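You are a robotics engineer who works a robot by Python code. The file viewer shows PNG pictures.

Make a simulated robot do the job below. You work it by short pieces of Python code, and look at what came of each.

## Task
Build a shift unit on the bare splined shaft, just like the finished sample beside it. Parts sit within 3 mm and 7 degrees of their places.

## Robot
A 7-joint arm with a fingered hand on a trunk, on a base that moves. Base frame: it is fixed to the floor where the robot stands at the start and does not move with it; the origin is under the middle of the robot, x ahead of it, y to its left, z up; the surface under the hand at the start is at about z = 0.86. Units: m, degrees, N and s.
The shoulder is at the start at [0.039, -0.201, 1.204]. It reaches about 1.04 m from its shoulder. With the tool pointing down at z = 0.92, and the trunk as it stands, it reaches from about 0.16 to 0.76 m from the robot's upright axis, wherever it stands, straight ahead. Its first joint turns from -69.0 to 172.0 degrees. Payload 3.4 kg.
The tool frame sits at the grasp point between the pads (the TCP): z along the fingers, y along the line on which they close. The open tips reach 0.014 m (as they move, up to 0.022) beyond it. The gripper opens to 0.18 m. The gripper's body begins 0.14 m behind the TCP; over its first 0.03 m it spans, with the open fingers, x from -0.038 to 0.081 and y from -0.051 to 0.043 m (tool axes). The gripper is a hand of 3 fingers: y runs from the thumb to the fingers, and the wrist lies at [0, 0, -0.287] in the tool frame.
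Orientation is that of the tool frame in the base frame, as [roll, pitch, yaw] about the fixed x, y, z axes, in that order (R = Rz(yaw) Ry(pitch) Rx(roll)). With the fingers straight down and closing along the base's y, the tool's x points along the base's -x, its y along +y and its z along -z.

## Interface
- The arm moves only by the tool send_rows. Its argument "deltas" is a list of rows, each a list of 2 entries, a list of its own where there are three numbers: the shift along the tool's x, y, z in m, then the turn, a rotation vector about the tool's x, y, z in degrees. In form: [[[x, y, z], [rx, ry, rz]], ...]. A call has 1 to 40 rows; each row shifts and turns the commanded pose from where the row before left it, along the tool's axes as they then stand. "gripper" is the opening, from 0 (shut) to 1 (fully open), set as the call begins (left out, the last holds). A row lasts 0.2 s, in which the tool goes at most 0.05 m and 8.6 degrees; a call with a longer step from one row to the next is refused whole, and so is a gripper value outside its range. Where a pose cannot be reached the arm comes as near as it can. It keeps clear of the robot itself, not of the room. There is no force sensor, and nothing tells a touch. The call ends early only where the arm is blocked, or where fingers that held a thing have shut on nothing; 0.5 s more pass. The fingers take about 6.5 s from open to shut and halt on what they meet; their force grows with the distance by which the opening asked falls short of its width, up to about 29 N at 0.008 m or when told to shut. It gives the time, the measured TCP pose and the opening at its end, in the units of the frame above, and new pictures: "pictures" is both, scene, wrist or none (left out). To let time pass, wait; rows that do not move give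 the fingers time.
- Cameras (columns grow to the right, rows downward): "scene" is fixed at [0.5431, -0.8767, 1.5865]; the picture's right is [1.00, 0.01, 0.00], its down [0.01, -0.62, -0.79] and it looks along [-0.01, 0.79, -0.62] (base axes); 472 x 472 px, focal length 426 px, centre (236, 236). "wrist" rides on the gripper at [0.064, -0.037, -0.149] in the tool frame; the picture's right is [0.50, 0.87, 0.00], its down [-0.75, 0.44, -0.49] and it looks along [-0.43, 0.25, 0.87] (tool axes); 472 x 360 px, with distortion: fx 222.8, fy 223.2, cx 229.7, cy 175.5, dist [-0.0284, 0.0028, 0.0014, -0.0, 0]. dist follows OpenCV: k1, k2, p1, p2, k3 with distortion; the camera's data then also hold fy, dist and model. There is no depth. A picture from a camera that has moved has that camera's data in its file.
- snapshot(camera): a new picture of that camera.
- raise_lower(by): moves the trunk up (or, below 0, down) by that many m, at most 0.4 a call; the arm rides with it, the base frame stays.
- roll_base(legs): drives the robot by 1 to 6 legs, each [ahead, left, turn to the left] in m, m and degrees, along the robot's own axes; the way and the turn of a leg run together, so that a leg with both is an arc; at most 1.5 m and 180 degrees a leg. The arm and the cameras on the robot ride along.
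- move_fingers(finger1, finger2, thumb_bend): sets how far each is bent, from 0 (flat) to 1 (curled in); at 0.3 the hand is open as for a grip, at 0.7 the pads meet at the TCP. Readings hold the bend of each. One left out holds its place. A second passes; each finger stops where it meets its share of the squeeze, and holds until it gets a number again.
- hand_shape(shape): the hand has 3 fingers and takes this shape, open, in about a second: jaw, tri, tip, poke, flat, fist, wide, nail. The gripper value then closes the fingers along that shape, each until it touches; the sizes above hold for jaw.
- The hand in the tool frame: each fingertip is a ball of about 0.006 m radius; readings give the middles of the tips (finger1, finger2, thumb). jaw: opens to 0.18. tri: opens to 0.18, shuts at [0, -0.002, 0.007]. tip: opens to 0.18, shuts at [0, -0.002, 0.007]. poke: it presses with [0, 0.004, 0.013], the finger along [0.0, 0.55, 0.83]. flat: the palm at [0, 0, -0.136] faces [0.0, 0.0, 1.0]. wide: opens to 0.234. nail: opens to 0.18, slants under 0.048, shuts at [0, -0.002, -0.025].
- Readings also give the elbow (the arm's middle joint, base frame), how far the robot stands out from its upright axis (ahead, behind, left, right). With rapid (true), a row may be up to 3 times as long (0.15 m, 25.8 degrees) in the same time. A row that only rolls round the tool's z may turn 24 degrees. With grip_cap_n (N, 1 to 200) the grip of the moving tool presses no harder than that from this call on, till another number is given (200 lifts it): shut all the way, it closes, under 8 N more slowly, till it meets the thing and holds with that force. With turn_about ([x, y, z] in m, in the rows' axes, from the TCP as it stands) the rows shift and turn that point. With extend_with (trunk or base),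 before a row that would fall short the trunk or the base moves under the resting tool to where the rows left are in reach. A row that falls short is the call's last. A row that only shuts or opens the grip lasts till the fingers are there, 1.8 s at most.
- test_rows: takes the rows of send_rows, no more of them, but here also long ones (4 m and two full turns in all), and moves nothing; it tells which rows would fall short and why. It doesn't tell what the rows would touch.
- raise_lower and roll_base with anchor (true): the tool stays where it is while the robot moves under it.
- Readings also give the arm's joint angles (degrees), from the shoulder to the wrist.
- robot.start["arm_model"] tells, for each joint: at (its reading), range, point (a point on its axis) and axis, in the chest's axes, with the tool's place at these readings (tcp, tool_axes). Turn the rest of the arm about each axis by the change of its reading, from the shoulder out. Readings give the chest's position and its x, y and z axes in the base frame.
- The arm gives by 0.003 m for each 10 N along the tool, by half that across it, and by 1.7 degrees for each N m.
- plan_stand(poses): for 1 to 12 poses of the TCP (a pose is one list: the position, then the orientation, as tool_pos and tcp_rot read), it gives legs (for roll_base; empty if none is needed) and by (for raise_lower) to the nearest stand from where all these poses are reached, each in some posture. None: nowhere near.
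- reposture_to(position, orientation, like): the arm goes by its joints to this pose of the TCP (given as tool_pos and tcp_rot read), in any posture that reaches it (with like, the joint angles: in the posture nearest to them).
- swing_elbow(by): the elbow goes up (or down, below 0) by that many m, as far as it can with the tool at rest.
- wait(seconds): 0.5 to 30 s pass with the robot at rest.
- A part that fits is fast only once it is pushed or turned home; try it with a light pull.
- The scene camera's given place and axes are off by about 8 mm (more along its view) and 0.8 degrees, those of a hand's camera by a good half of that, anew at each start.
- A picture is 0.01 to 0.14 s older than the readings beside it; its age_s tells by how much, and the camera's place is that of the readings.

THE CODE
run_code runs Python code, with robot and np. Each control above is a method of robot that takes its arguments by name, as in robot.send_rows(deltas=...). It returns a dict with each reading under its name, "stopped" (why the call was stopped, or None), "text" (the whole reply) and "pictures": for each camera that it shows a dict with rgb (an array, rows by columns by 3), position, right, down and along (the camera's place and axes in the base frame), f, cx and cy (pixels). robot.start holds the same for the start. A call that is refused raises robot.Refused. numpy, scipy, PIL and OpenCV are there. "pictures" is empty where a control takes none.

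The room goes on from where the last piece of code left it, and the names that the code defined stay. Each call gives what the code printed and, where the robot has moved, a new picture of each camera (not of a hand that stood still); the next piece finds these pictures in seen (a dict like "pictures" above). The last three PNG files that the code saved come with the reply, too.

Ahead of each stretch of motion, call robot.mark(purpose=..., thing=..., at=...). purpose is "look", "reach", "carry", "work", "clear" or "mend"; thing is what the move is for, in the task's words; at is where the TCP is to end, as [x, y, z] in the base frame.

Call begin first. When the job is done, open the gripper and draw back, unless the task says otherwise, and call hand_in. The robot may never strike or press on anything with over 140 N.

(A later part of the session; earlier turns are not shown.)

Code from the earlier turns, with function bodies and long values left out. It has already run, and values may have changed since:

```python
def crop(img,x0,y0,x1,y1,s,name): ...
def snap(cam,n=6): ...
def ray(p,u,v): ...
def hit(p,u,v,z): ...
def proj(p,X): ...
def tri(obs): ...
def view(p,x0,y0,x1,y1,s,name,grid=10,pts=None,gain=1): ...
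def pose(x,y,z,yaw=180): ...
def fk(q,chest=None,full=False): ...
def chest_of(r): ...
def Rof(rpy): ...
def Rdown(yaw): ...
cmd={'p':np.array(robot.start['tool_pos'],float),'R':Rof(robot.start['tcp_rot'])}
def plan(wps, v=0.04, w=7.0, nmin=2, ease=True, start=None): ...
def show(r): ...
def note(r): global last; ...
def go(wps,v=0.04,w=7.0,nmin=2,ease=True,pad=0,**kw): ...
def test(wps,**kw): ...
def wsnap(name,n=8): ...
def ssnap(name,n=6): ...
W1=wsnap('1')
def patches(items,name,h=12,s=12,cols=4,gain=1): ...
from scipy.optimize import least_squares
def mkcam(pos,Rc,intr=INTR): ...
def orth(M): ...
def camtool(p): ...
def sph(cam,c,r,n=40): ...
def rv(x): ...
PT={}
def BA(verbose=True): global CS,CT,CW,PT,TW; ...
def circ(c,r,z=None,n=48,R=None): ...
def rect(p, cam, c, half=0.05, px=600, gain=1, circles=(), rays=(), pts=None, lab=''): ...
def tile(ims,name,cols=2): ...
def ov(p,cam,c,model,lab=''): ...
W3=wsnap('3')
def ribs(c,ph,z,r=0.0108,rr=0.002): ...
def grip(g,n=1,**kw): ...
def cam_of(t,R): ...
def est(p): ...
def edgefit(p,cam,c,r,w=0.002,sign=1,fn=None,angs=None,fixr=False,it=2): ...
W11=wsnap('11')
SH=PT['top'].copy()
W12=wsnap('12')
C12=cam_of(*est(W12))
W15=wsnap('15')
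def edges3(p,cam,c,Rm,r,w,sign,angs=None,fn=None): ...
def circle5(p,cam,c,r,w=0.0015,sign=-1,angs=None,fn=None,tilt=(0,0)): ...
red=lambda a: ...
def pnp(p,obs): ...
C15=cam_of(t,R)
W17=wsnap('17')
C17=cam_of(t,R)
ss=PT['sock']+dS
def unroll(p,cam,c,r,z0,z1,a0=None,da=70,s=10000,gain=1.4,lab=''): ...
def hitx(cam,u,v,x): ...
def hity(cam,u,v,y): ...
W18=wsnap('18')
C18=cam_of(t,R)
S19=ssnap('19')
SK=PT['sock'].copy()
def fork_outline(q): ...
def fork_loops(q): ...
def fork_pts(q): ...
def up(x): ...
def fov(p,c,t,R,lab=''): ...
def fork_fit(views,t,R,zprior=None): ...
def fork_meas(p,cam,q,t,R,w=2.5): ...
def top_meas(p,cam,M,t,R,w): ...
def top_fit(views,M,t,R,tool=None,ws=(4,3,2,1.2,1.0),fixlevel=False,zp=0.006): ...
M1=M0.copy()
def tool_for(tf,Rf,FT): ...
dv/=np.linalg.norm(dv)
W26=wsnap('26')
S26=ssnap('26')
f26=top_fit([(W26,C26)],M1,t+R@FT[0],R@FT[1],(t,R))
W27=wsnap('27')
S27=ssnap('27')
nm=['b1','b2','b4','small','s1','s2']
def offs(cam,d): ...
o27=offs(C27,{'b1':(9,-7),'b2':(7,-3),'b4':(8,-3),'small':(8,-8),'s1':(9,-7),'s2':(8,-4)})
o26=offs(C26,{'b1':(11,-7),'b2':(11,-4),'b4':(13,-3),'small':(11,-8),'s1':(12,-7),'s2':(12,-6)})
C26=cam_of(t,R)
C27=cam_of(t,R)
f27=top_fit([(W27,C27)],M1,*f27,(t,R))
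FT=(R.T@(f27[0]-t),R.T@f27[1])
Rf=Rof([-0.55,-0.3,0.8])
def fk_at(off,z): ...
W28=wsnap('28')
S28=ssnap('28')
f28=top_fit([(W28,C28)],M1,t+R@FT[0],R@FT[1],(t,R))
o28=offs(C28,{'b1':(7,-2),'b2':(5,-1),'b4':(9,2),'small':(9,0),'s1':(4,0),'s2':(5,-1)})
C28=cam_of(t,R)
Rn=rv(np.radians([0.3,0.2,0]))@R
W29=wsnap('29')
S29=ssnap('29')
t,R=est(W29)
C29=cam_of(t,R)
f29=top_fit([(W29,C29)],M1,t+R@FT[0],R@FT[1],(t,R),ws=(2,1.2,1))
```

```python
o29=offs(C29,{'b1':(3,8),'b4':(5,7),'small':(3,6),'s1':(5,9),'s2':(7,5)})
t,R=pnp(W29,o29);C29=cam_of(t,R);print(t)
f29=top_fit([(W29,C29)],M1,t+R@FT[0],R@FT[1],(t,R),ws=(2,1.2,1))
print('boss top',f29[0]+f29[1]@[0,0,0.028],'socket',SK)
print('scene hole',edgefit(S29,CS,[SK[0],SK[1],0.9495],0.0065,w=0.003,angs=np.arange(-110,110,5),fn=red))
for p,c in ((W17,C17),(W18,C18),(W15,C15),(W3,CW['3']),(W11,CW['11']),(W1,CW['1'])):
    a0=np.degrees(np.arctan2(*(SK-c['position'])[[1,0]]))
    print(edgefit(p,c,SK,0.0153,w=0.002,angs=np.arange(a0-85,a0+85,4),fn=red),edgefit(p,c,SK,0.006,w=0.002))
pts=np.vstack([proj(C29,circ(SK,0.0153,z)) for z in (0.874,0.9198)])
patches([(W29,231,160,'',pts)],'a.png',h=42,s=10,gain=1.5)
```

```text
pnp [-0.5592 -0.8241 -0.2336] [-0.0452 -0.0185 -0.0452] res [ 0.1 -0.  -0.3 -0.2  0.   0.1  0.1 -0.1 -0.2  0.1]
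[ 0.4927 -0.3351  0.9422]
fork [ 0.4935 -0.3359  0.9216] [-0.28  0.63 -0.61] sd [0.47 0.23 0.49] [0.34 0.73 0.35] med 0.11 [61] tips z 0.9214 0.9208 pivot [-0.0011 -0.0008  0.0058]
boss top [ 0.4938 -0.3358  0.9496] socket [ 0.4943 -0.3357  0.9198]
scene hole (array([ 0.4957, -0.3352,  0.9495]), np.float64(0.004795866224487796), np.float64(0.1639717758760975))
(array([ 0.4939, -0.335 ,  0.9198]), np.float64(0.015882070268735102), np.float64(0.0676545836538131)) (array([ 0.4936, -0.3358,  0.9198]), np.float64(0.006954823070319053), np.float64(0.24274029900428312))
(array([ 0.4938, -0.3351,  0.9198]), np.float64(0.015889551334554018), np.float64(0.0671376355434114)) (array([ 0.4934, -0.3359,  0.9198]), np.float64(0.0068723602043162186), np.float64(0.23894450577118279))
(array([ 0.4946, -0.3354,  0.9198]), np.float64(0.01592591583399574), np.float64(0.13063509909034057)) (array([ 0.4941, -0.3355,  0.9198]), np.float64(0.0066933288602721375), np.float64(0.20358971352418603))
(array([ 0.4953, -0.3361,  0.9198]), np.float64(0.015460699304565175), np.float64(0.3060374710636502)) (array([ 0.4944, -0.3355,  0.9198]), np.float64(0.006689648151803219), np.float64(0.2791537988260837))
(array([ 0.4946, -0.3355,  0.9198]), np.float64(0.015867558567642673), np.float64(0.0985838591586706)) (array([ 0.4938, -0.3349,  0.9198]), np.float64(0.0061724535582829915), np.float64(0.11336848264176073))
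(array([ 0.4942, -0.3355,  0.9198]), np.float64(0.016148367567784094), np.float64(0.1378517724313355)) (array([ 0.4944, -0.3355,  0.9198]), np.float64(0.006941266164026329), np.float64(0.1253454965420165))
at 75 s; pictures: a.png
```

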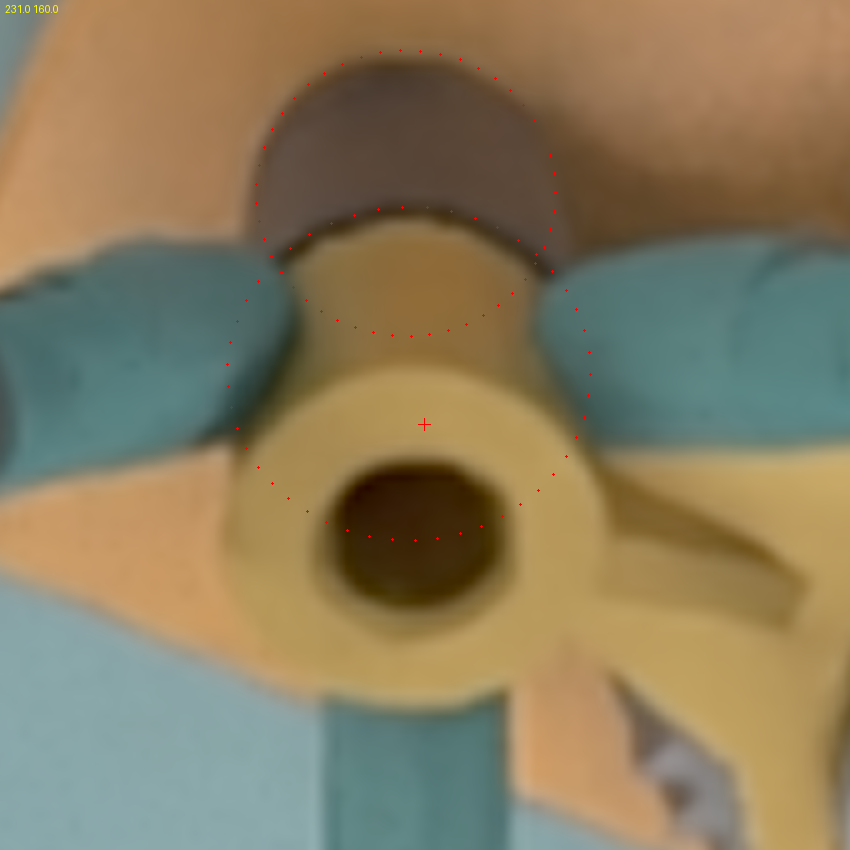

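```python
SK=np.array([0.4942,-0.3354,0.9198])
cmd['p']=t.copy();cmd['R']=R.copy()
go([(t+[0.0005,0.0004,-0.0008],None)],nmin=1)
robot.mark(purpose='clear',thing='shift fork',at=[SK[0],SK[1],1.0])
grip(0.27)
W30=wsnap('30');S30=ssnap('30');t,R=est(W30);C30=cam_of(t,R);print(t)
f30=top_fit([(W30,C30)],M1,*f29,ws=(3,2,1.2,1))
patches([(W30,*proj(C30,PT[n])[0],n) for n in nm+['top']],'a.png',h=17,s=7,cols=7)
view(S30,165,270,255,380,9,'b.png')
patches([fov(W30,C30,*f30)],'c.png',h=68,s=8,cols=2)
```

```text
t 76.5 stop None pos [0.4934, -0.3343, 0.9419] rot [179.1, -0.4, 178.0] open 0.0276 | cmd [ 0.4932 -0.3347  0.9414] err mm [0.2405 0.4461 0.4788]
  tips [[0.0137, 0.007, 0.0063], [-0.0152, 0.0069, 0.0072], [-0.0001, -0.0181, 0.0061]] bend [0.66, 0.66, 0.63] q [97.8, 55.1, -91.5, 122.0, 93.7, -89.9, -21.2] elbow [0.2575, -0.6188, 1.2303] chest [-0.0004, -0.1271, 1.2101] base [-0.0222, -0.1215, 0.0]
t 77.9 stop None pos [0.4931, -0.3347, 0.941] rot [179.1, -0.4, 177.9] open 0.0479 | cmd [ 0.4932 -0.3347  0.9414] err mm [-0.0595  0.0461 -0.4212]
  tips [[0.0256, 0.015, 0.0071], [-0.0266, 0.0148, 0.0071], [0.0, -0.0305, 0.0067]] bend [0.59, 0.59, 0.59] q [97.7, 55.2, -91.6, 122.0, 93.6, -89.8, -21.3] elbow [0.2582, -0.618, 1.2285] chest [-0.0003, -0.127, 1.2101] base [-0.0222, -0.1215, 0.0]
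[ 0.4927 -0.3344  0.9408]
fork [ 0.4937 -0.3356  0.9227] [-1.14 -0.07  0.16] sd [0.44 0.36 0.98] [0.39 0.35 0.22] med 0.16 [73] tips z 0.9209 0.921 pivot None
at 78 s; pictures: scene, wrist, a.png, b.png, c.png
```

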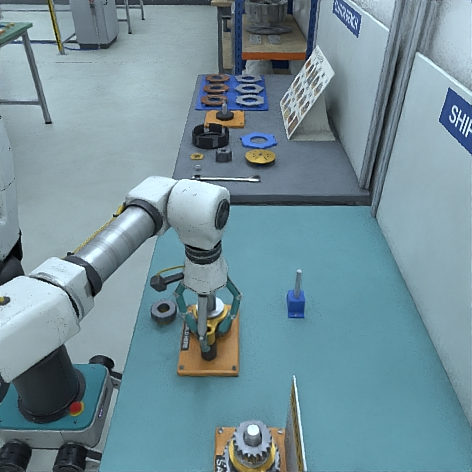

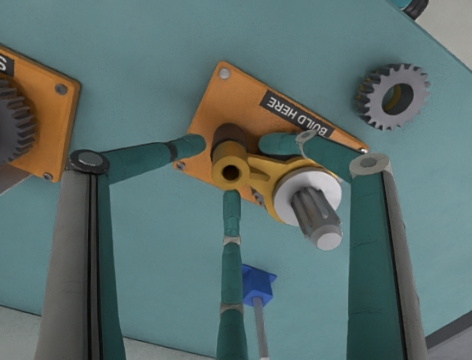

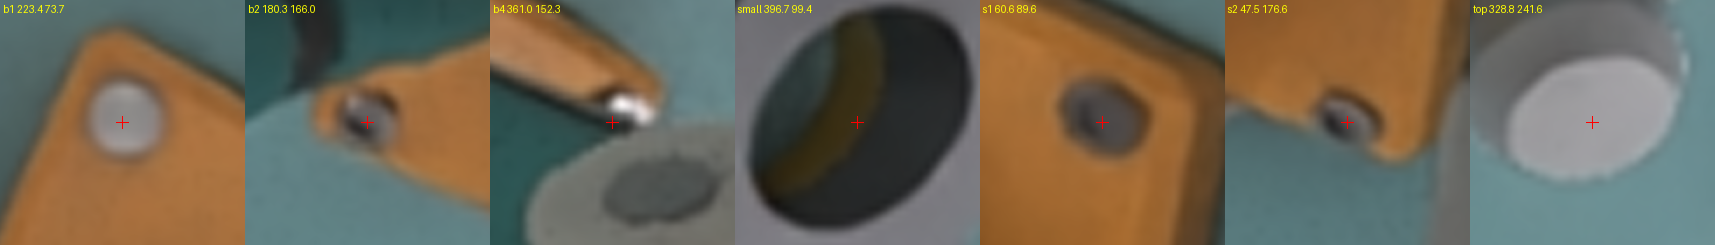

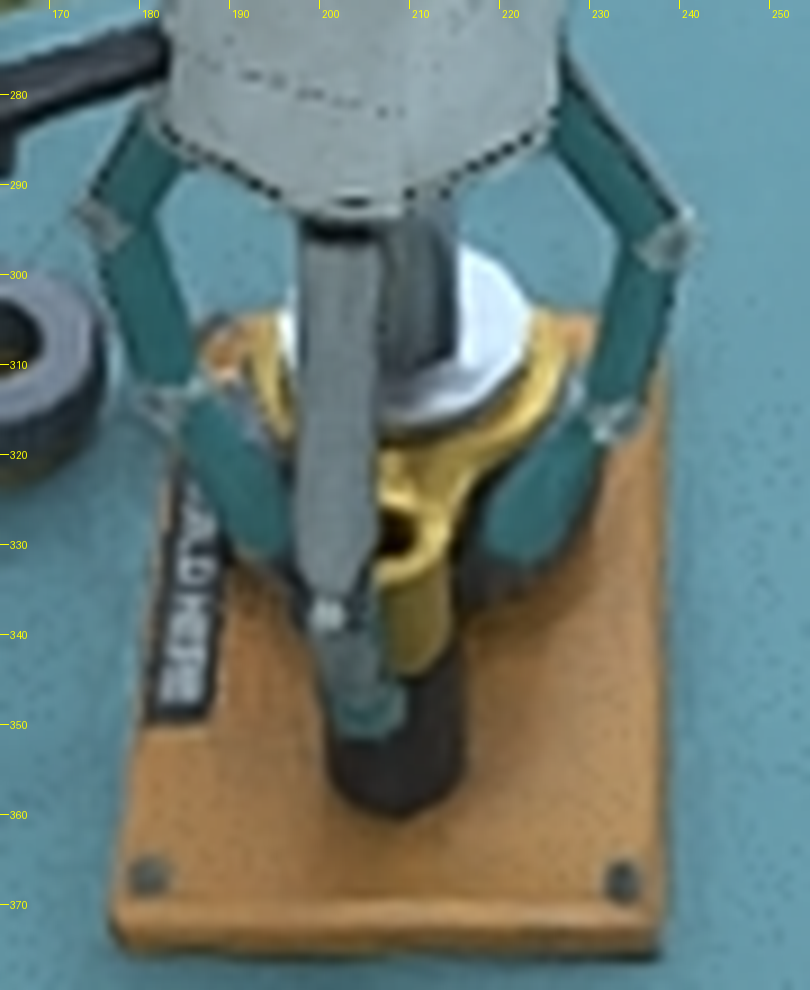

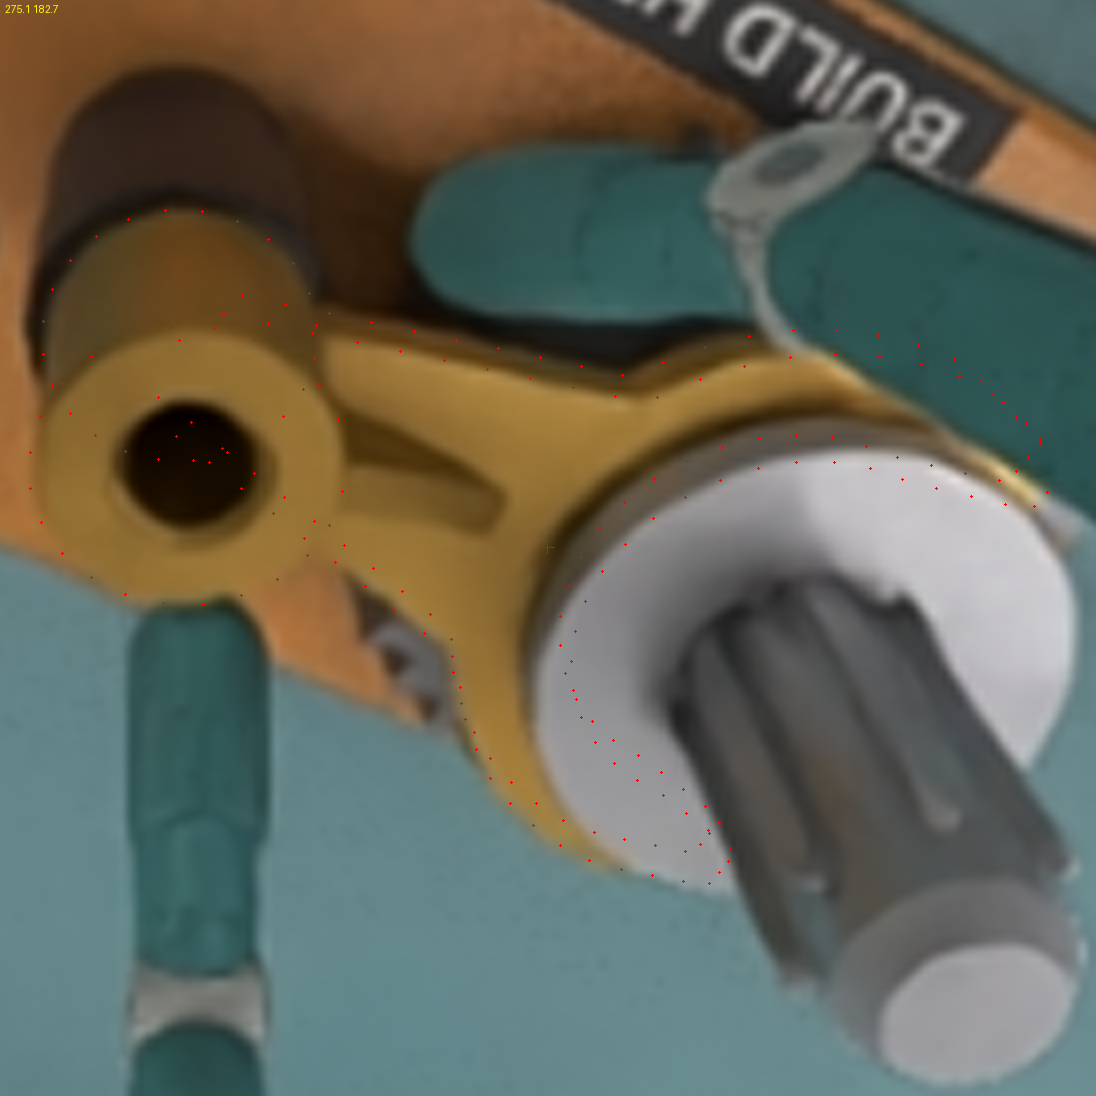

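```python
print([proj(CW['2'],[ss[0],ss[1],z])[0] for z in (0.95,0.97,0.99,1.01)],[proj(CS,[ss[0],ss[1],z])[0] for z in (0.97,0.99,1.01)])
RL=PT['rail'].copy()
robot.mark(purpose='reach',thing='shift rail',at=[RL[0],RL[1],0.966])
cmd['p'],cmd['R']=t.copy(),R.copy()
go([([t[0],t[1],0.975],None),([t[0]+0.02,t[1]+0.003,1.008],Rdown(175)),([0.62,-0.235,1.025],Rdown(158)),([RL[0],RL[1],1.0],Rdown(150)),([RL[0],RL[1],0.966],None)],v=0.025,gripper=0.22)
W31=wsnap('31');S31=ssnap('31');t,R=est(W31);C31=cam_of(t,R);print(t)
tile([rect(W31,C31,RL,0.02,500,circles=[0.004,0.005]),rect(W12,C12,RL,0.02,500,circles=[0.004,0.005])],'a.png')
view(S31,165,220,345,380,6,'b.png')
view(W31,150,70,320,230,6,'c.png',pts=np.vstack([proj(C31,circ(RL,0.005,z,n=16)) for z in (0.972,0.91)]))
```

```text
[array([ 91.1721, 243.2448]), array([ 79.2966, 259.6514]), array([ 65.3033, 279.0497]), array([ 48.5855, 302.3107])] [array([254.2186, 489.4975]), array([254.7348, 482.8729]), array([255.2739, 475.9538])]
t 81.6 stop None pos [0.6817, -0.1905, 0.9666] rot [-179.7, 0.0, 150.0] open 0.0391 | cmd [ 0.6821 -0.1895  0.966 ] err mm [-0.3933 -1.0057  0.6   ]
  tips [[0.0224, 0.0128, 0.0069], [-0.0231, 0.0123, 0.0076], [-0.0001, -0.0265, 0.0087]] bend [0.61, 0.61, 0.62] q [99.0, 18.2, -92.4, 71.9, 95.0, -91.3, -6.5] elbow [0.3868, -0.412, 1.244] chest [0.0009, -0.1246, 1.2105] base [-0.0222, -0.1215, 0.0]
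[ 0.6835 -0.1893  0.9654]
at 82 s; pictures: scene, wrist, a.png, b.png, c.png
```

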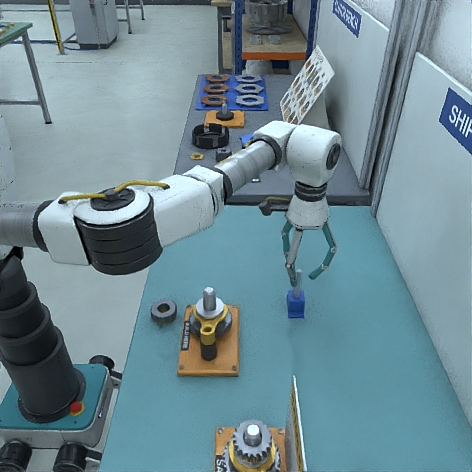

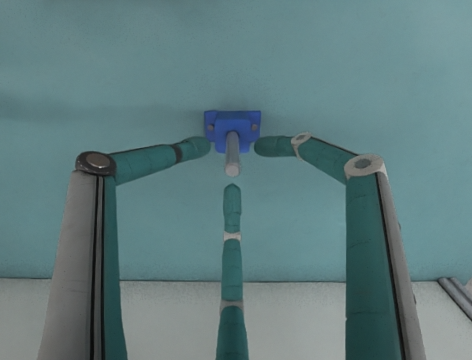

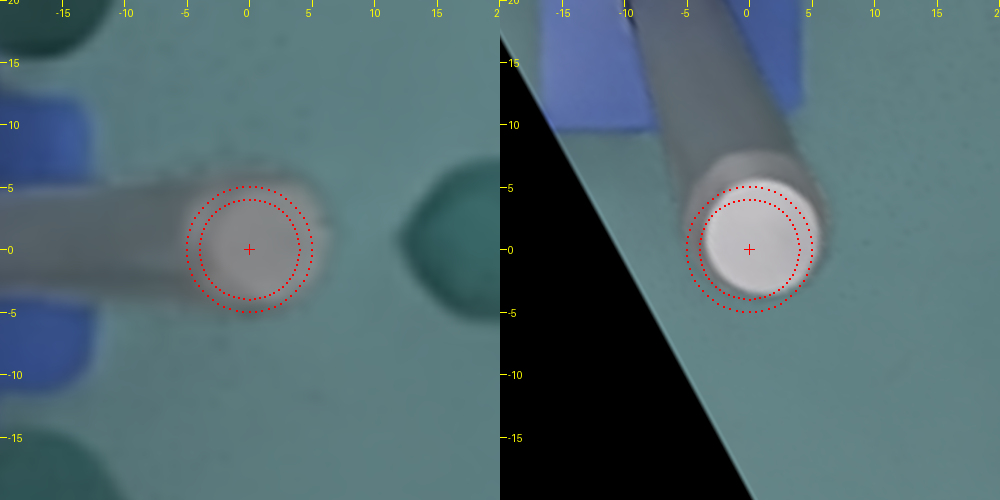

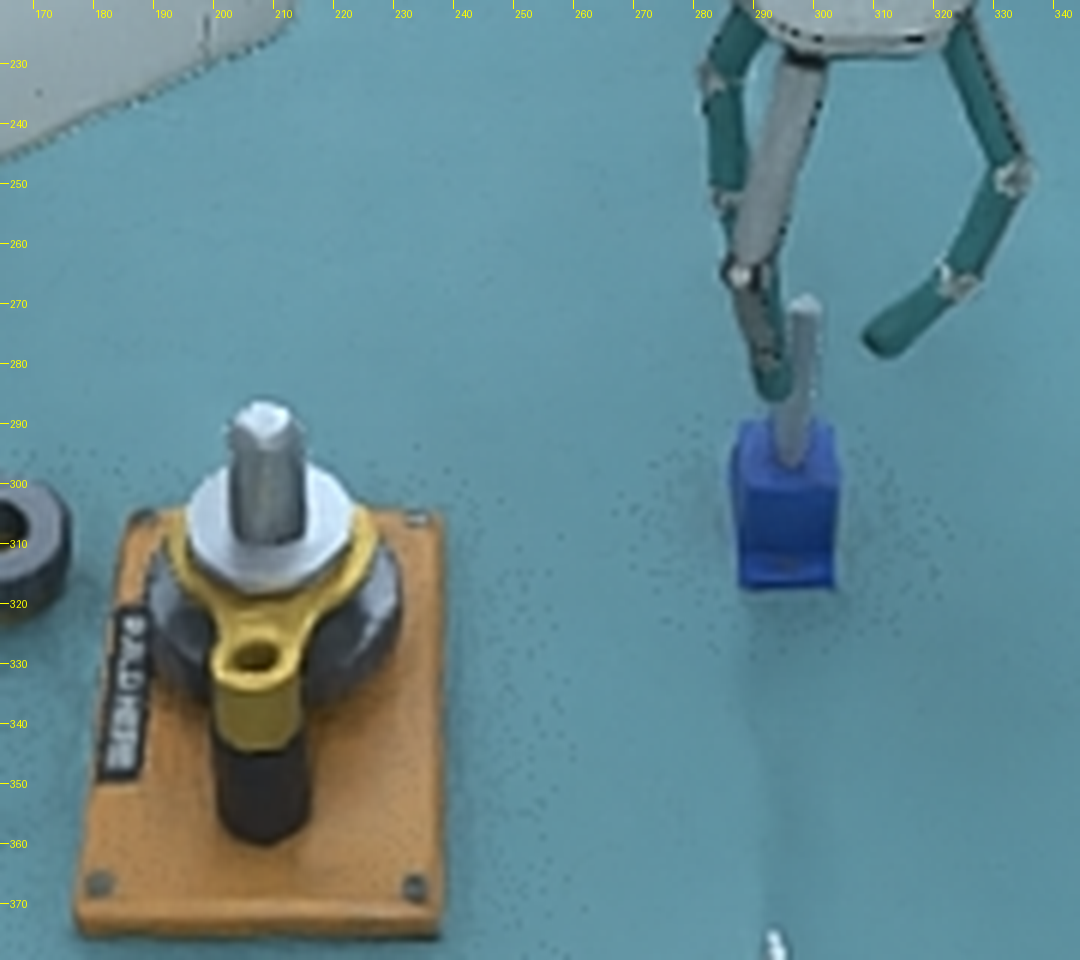

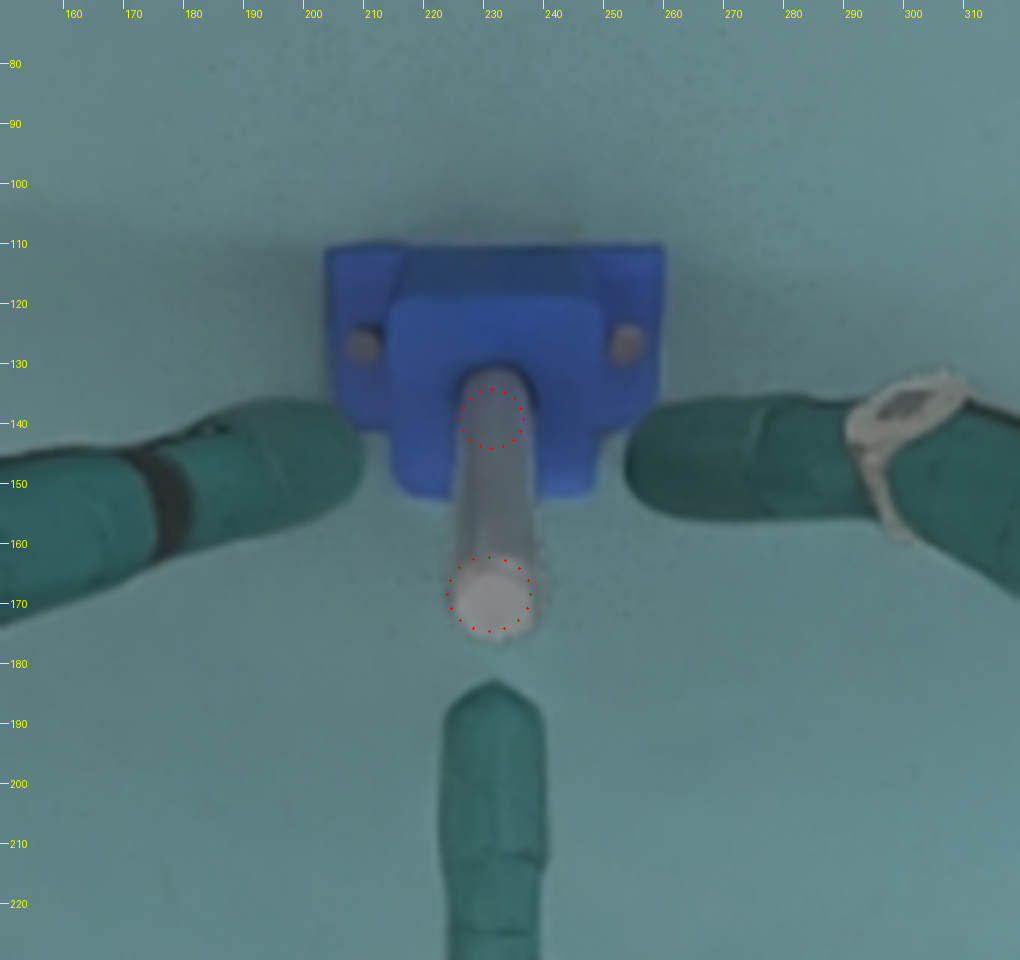

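```python
grip(0.022,grip_cap_n=15)
W32=wsnap('32');S32=ssnap('32');t,R=est(W32);C32=cam_of(t,R);print(t)
view(S32,265,220,345,325,9,'b.png')
view(W32,150,70,320,230,6,'c.png')
```

```text
t 83.6 stop None pos [0.6826, -0.1894, 0.9656] rot [-179.7, 0.0, 150.0] open 0.0089 | cmd [ 0.6821 -0.1895  0.966 ] err mm [ 0.5067  0.0943 -0.4   ]
  tips [[0.0102, 0.0062, 0.0072], [-0.0097, 0.0045, 0.0053], [-0.0005, -0.0069, 0.0057]] bend [0.68, 0.68, 0.69] q [99.0, 18.2, -92.4, 71.9, 95.0, -91.2, -6.5] elbow [0.3871, -0.4103, 1.2441] chest [0.001, -0.1247, 1.2104] base [-0.0222, -0.1215, 0.0]
[ 0.6831 -0.1899  0.9648]
at 84 s; pictures: scene, wrist, b.png, c.png
```

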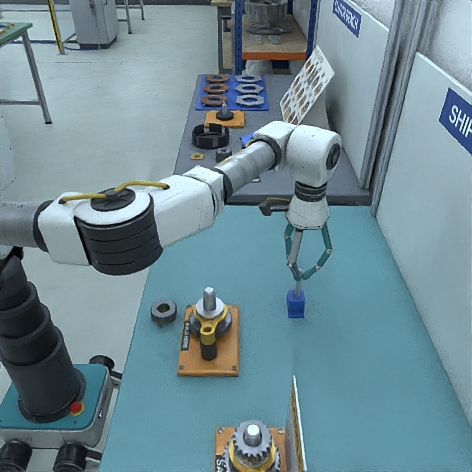

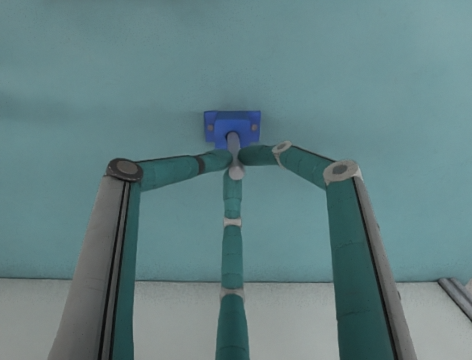

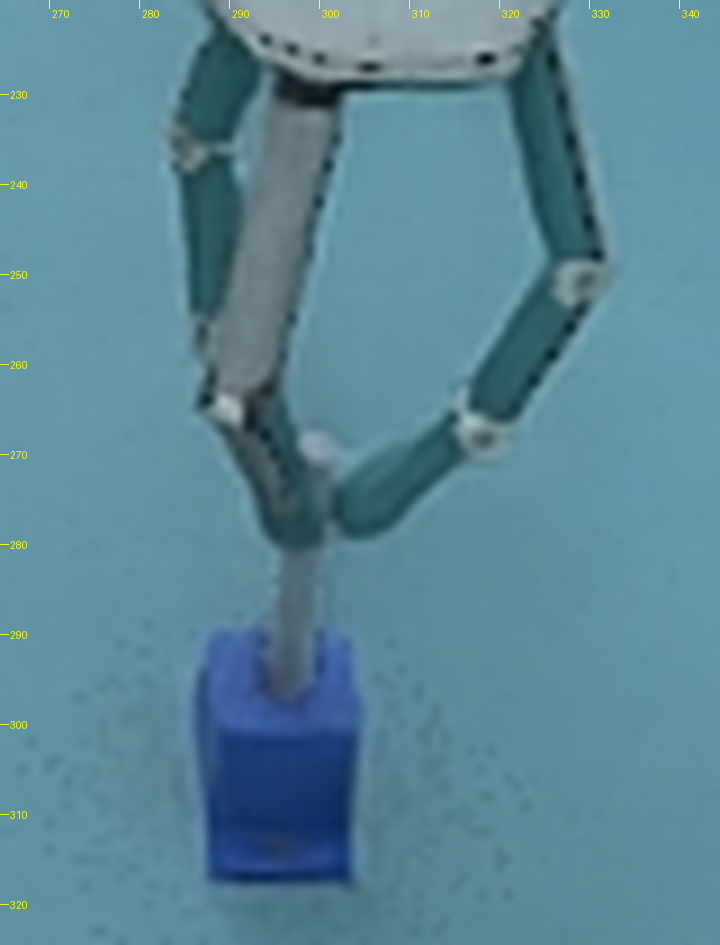

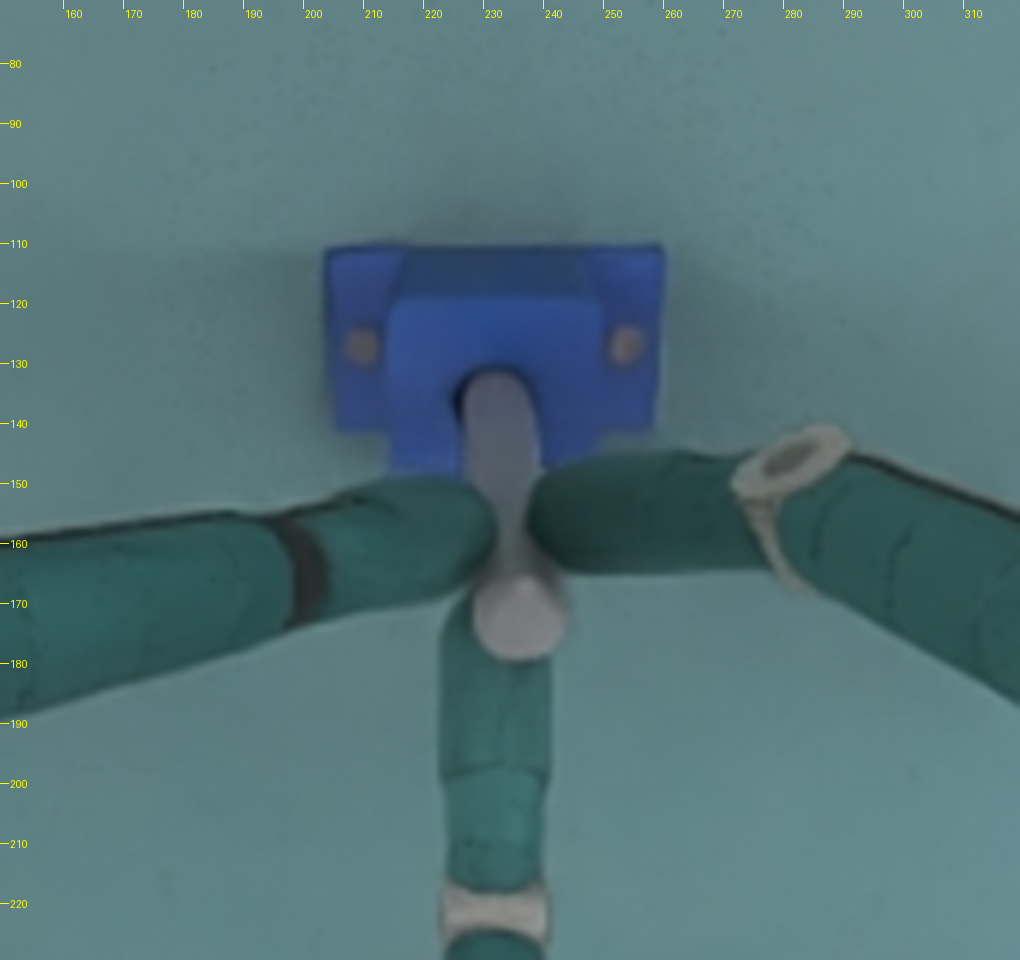

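```python
robot.mark(purpose='carry',thing='shift rail',at=[SK[0],SK[1],0.98])
p=cmd['p']+[-0.0012,-0.0027,0]
go([(p+[0,0,0.008],None),(p+[0,0,0.062],None)],v=0.012)
W33=wsnap('33');S33=ssnap('33');t,R=est(W33);C33=cam_of(t,R);print(t)
view(S33,265,200,345,325,9,'b.png')
view(W33,170,70,300,200,8,'c.png',gain=1.3)
```

```text
t 85.5 stop None pos [0.6831, -0.1922, 1.0276] rot [-179.7, 0.0, 150.0] open 0.0086 | cmd [ 0.6809 -0.1922  1.028 ] err mm [ 2.2067 -0.0057 -0.4   ]
  tips [[0.0086, 0.0053, 0.0068], [-0.0097, 0.0045, 0.0053], [-0.0003, -0.0049, 0.0061]] bend [0.68, 0.68, 0.69] q [102.9, 17.5, -89.3, 70.0, 97.1, -96.7, -7.3] elbow [0.3852, -0.4063, 1.2756] chest [0.001, -0.1247, 1.2104] base [-0.0222, -0.1215, 0.0]
[ 0.683  -0.1911  1.0269]
at 85 s; pictures: scene, wrist, b.png, c.png
```

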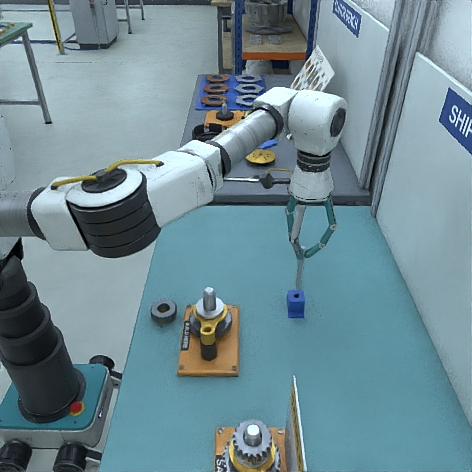

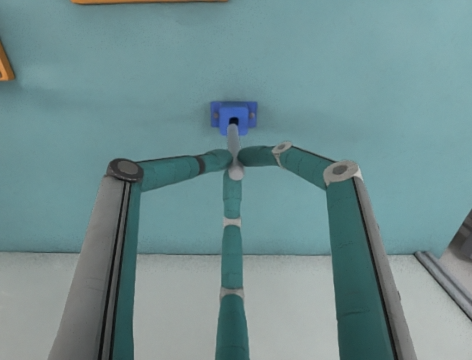

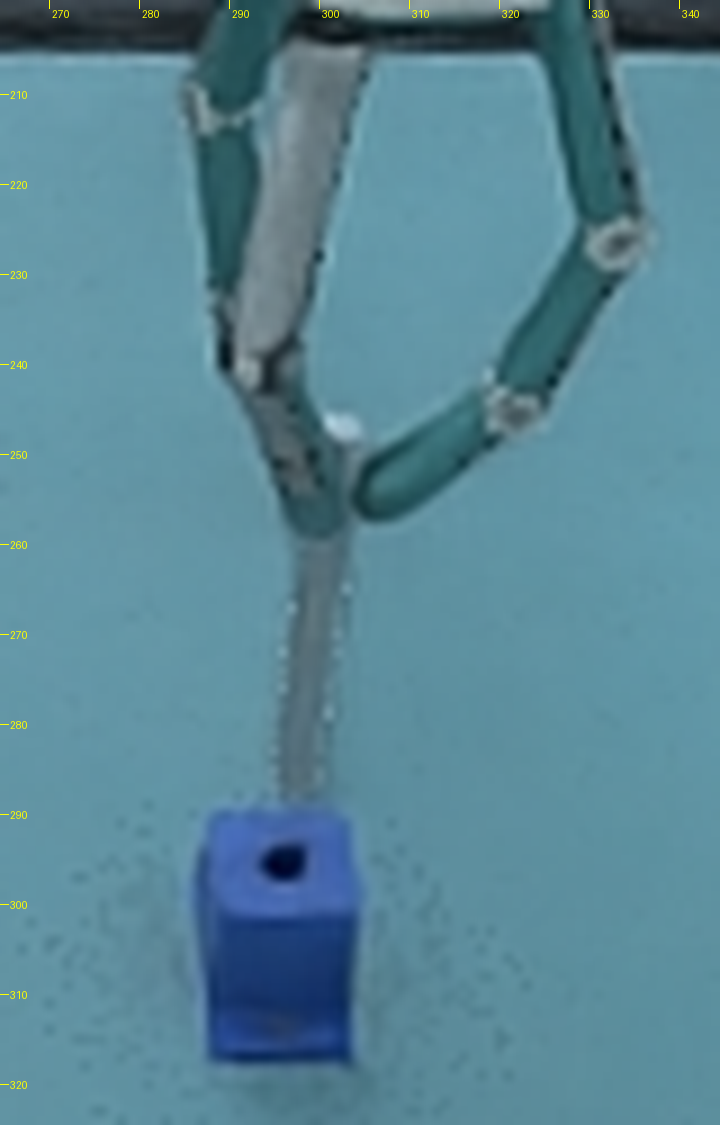

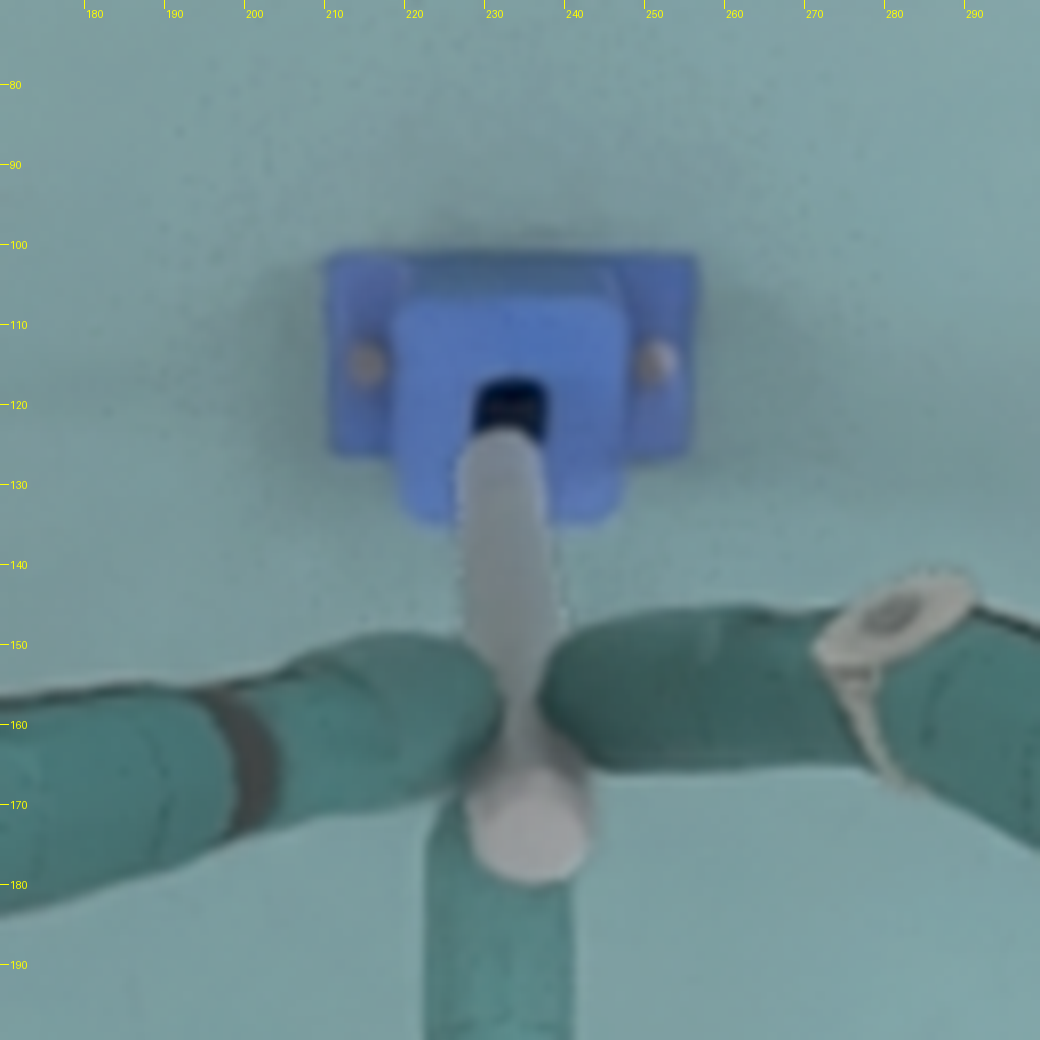

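```python
def centreline(p,v0,v1,u0,u1,w):
    out=[];f=p['f32'];G=f[...,0]/(f[...,1]+f[...,2])*2
    for v,u in zip(range(v0,v1+1),np.linspace(u0,u1,v1-v0+1)):
        us=np.arange(int(round(u))-w,int(round(u))+w+1);g=G[v,us];bg=np.interp(us,[us[0],us[-1]],[g[:2].mean(),g[-2:].mean()]);d=np.abs(g-bg);d=np.clip(d/d.max(),0.2,0.7)-0.2
        out.append(((us*d).sum()/d.sum(),v))
    return np.array(out)
lw=centreline(W33,127,144,232.3,233,9);ls=centreline(S33,261,286,300.3,297.8,6)
print(lw[:,0].round(1),ls[:,0].round(1))
def rail_fit(tops,lines,x0,ends=(),L=None):
    def res(x):
        T=x[:3];d=np.array([x[3],x[4],-1.]);d/=np.linalg.norm(d);o=[]
        for c,uv,s in tops:o+=list((proj(c,T)[0]-uv)/s)
        for c,l,s in lines:
            q=proj(c,T+np.outer(np.linspace(0,0.12,25),d));k=np.argsort(q[:,1]);o+=list((np.interp(l[:,1],q[k,1],q[k,0])-l[:,0])/s/np.sqrt(len(l)/3))
        for c,v,sg,s in ends:
            E=T+d*x[5];q=np.vstack([proj(c,circ(E,0.0045)),proj(c,circ(E-d*0.002,0.006))]);o.append(((q[:,1].max() if sg>0 else q[:,1].min())-v)/s)
        o.append((x[5]-0.105)/0.01 if L is None else (x[5]-L)/0.0003)
        return np.array(o)
    s=least_squares(res,x0,x_scale=[.001]*3+[.01]*2+[.001]);x=s.x;d=np.array([x[3],x[4],-1.]);d/=np.linalg.norm(d)
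    print('top',x[:3],'lean deg',np.degrees(d[:2]).round(2),'L',x[5].round(4),'tip',x[:3]+d*x[5],'cost',round(s.cost,2),'sd',np.sqrt(np.diag(np.linalg.inv(s.jac.T@s.jac))))
    return x[:3],d,x[5]
T,d,L=rail_fit([(C33,(235.5,174.3),0.4),(CS,(302.4,247),0.5)],[(C33,lw,0.3),(CS,ls,0.3)],np.r_[t+[0,0,0.008],0,0,0.105],[(C33,122.7,-1,0.4)])
print('holder hole',tri([(C33,233.3,121.3),(CS,296.2,295.2),(C31,232,137)]))
print('in tool',R.T@(T-t),R.T@d)
def railpts(c,T,d,L): return np.vstack([proj(c,circ(T+d*s_,r_,n=14)) for s_,r_ in ((0,0.0045),(0.05,0.006),(L-0.002,0.006))])
view(S33,280,235,325,305,14,'b.png',pts=railpts(CS,T,d,L))
view(W33,205,105,265,190,12,'c.png',gain=1.3,pts=railpts(C33,T,d,L))
```

```text
code54:3: RuntimeWarning: invalid value encountered in divide
  out=[];f=p['f32'];G=f[...,0]/(f[...,1]+f[...,2])*2
[232.1 232.  232.  232.1 232.2 232.3 232.4 232.4 232.4 232.4 232.4 232.5
 232.6 232.8 232.9 233.2 233.3 233.4] [300.6 300.3 300.3 300.5 300.8 300.3 299.5 299.7 299.5 299.4 299.1 298.9
 298.6 298.4 298.6 298.5 298.6 298.4 298.3 298.1 297.7 297.8 297.5 297.8
 297.5 297.7]
top [ 0.6846 -0.188   1.0365] lean deg [-0.59 -1.53] L 0.1109 tip [ 0.6835 -0.191   0.9256] cost 1.68 sd [0.0006 0.0003 0.0011 0.009  0.004  0.003 ]
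holder hole (array([ 0.6841, -0.1891,  0.8976]), [np.float64(0.0001388294711946648), np.float64(0.00024249236134935652), np.float64(0.00018155755457620172)])
in tool [ 0.0001  0.0034 -0.0096] [-0.0036 -0.0244  0.9997]
at 85 s; pictures: b.png, c.png
```

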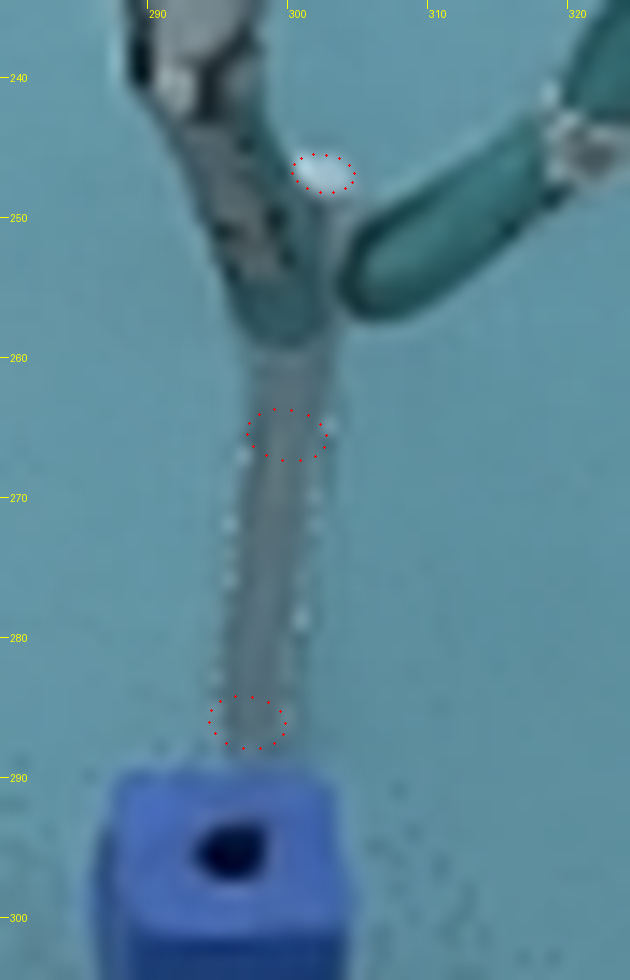

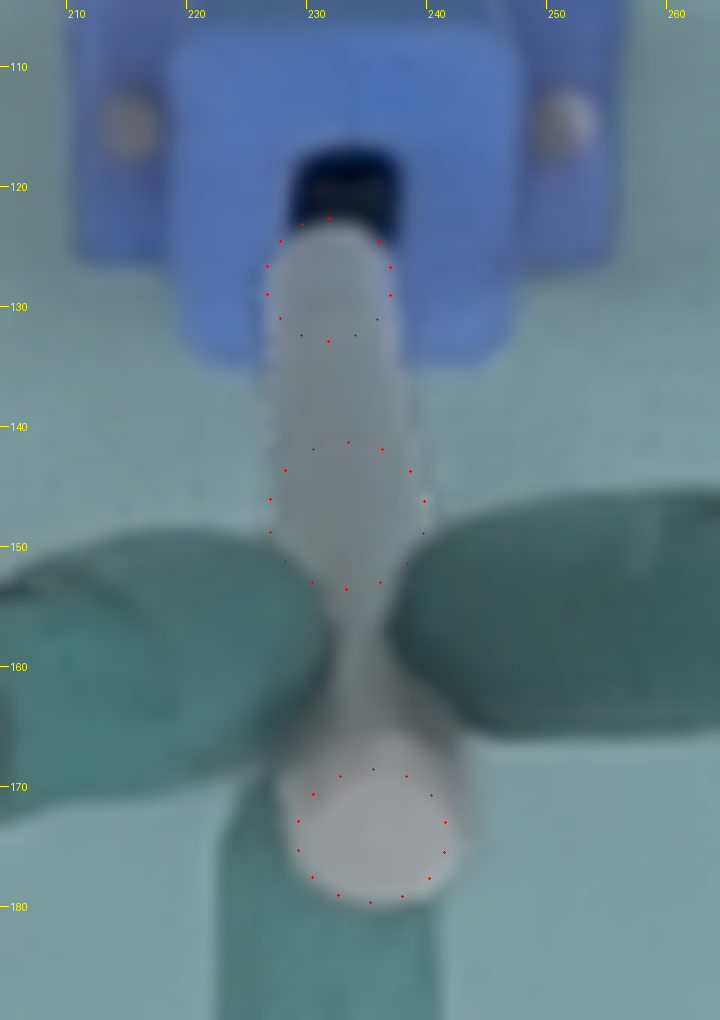

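```python
RT=(R.T@(T-t),R.T@d);LR=0.112
def align(a,b):
    v=np.cross(a,b);return rv(v/np.linalg.norm(v)*np.arcsin(np.linalg.norm(v)))
Rn=align(d,np.array([0,0,-1.]))@R
cmd['p'],cmd['R']=t.copy(),R.copy()
o30=offs(C30,{'b1':(2,-4),'b2':(2,-4),'small':(3,-5),'s1':(2,-5),'s2':(0,-4),'top':(0,-3)})
t30,R30=pnp(W30,o30);C30p=cam_of(t30,R30)
print(edgefit(W30,C30p,[SK[0],SK[1],0.949],0.0142,sign=-1,fn=red),edgefit(S33,CS,[SK[0],SK[1],0.949],0.007,w=0.003,fn=red),edgefit(S19,CS,SK,0.007,w=0.003))
BH=np.array([0.4943,-0.3352,0.949])
tp=BH+[0,0,0.010]-Rn@(RT[0]+RT[1]*LR);print(tp)
go([([0.66,-0.235,1.06],None),([0.56,-0.325,1.08],Rn),(tp+[0.008,0,0.01],Rn),(tp,Rn)],v=0.022)
W34=wsnap('34');S34=ssnap('34');t,R=est(W34);C34=cam_of(t,R);print(t)
patches([(W34,*proj(C34,PT[n])[0],n) for n in ['b1','b2','b3','b4','s1','s2','top']],'a.png',h=12,s=7,cols=7)
T=t+R@RT[0];d=R@RT[1]
view(S34,180,260,240,350,12,'b.png',pts=railpts(CS,T,d,LR))
view(W34,195,95,275,190,11,'c.png',gain=1.3,pts=railpts(C34,T,d,LR))
```

```text
pnp [0.4727 0.1055 0.1243] [-0.0277 -0.0416  0.0183] res [-0.1 -0.  -0.1  0.1 -0.1  0.2 -0.1  0.1  0.1  0.   0.2 -0.1]
(array([ 0.4952, -0.3342,  0.949 ]), np.float64(0.013895562563653917), np.float64(0.2906087822915774)) (array([ 0.4943, -0.3337,  0.949 ]), np.float64(0.006871461927244161), np.float64(0.354275322328108)) (array([ 0.4944, -0.3362,  0.9198]), np.float64(0.006113660035212808), np.float64(0.16368885391839688))
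[ 0.4928 -0.338   1.0613]
t 88.9 stop None pos [0.4902, -0.3375, 1.0635] rot [178.5, -0.4, 150.1] open 0.0087 | cmd [ 0.4928 -0.338   1.0613] err mm [-2.5918  0.509   2.1722]
  tips [[0.0087, 0.0059, 0.005], [-0.0097, 0.0045, 0.0053], [-0.0003, -0.0049, 0.0061]] bend [0.68, 0.68, 0.69] q [108.4, 54.5, -83.5, 119.0, 106.6, -100.5, 6.5] elbow [0.2573, -0.6189, 1.2697] chest [0.0017, -0.126, 1.2045] base [-0.0222, -0.1215, 0.0]
[ 0.4898 -0.3376  1.0618]
at 89 s; pictures: scene, wrist, a.png, b.png, c.png
```

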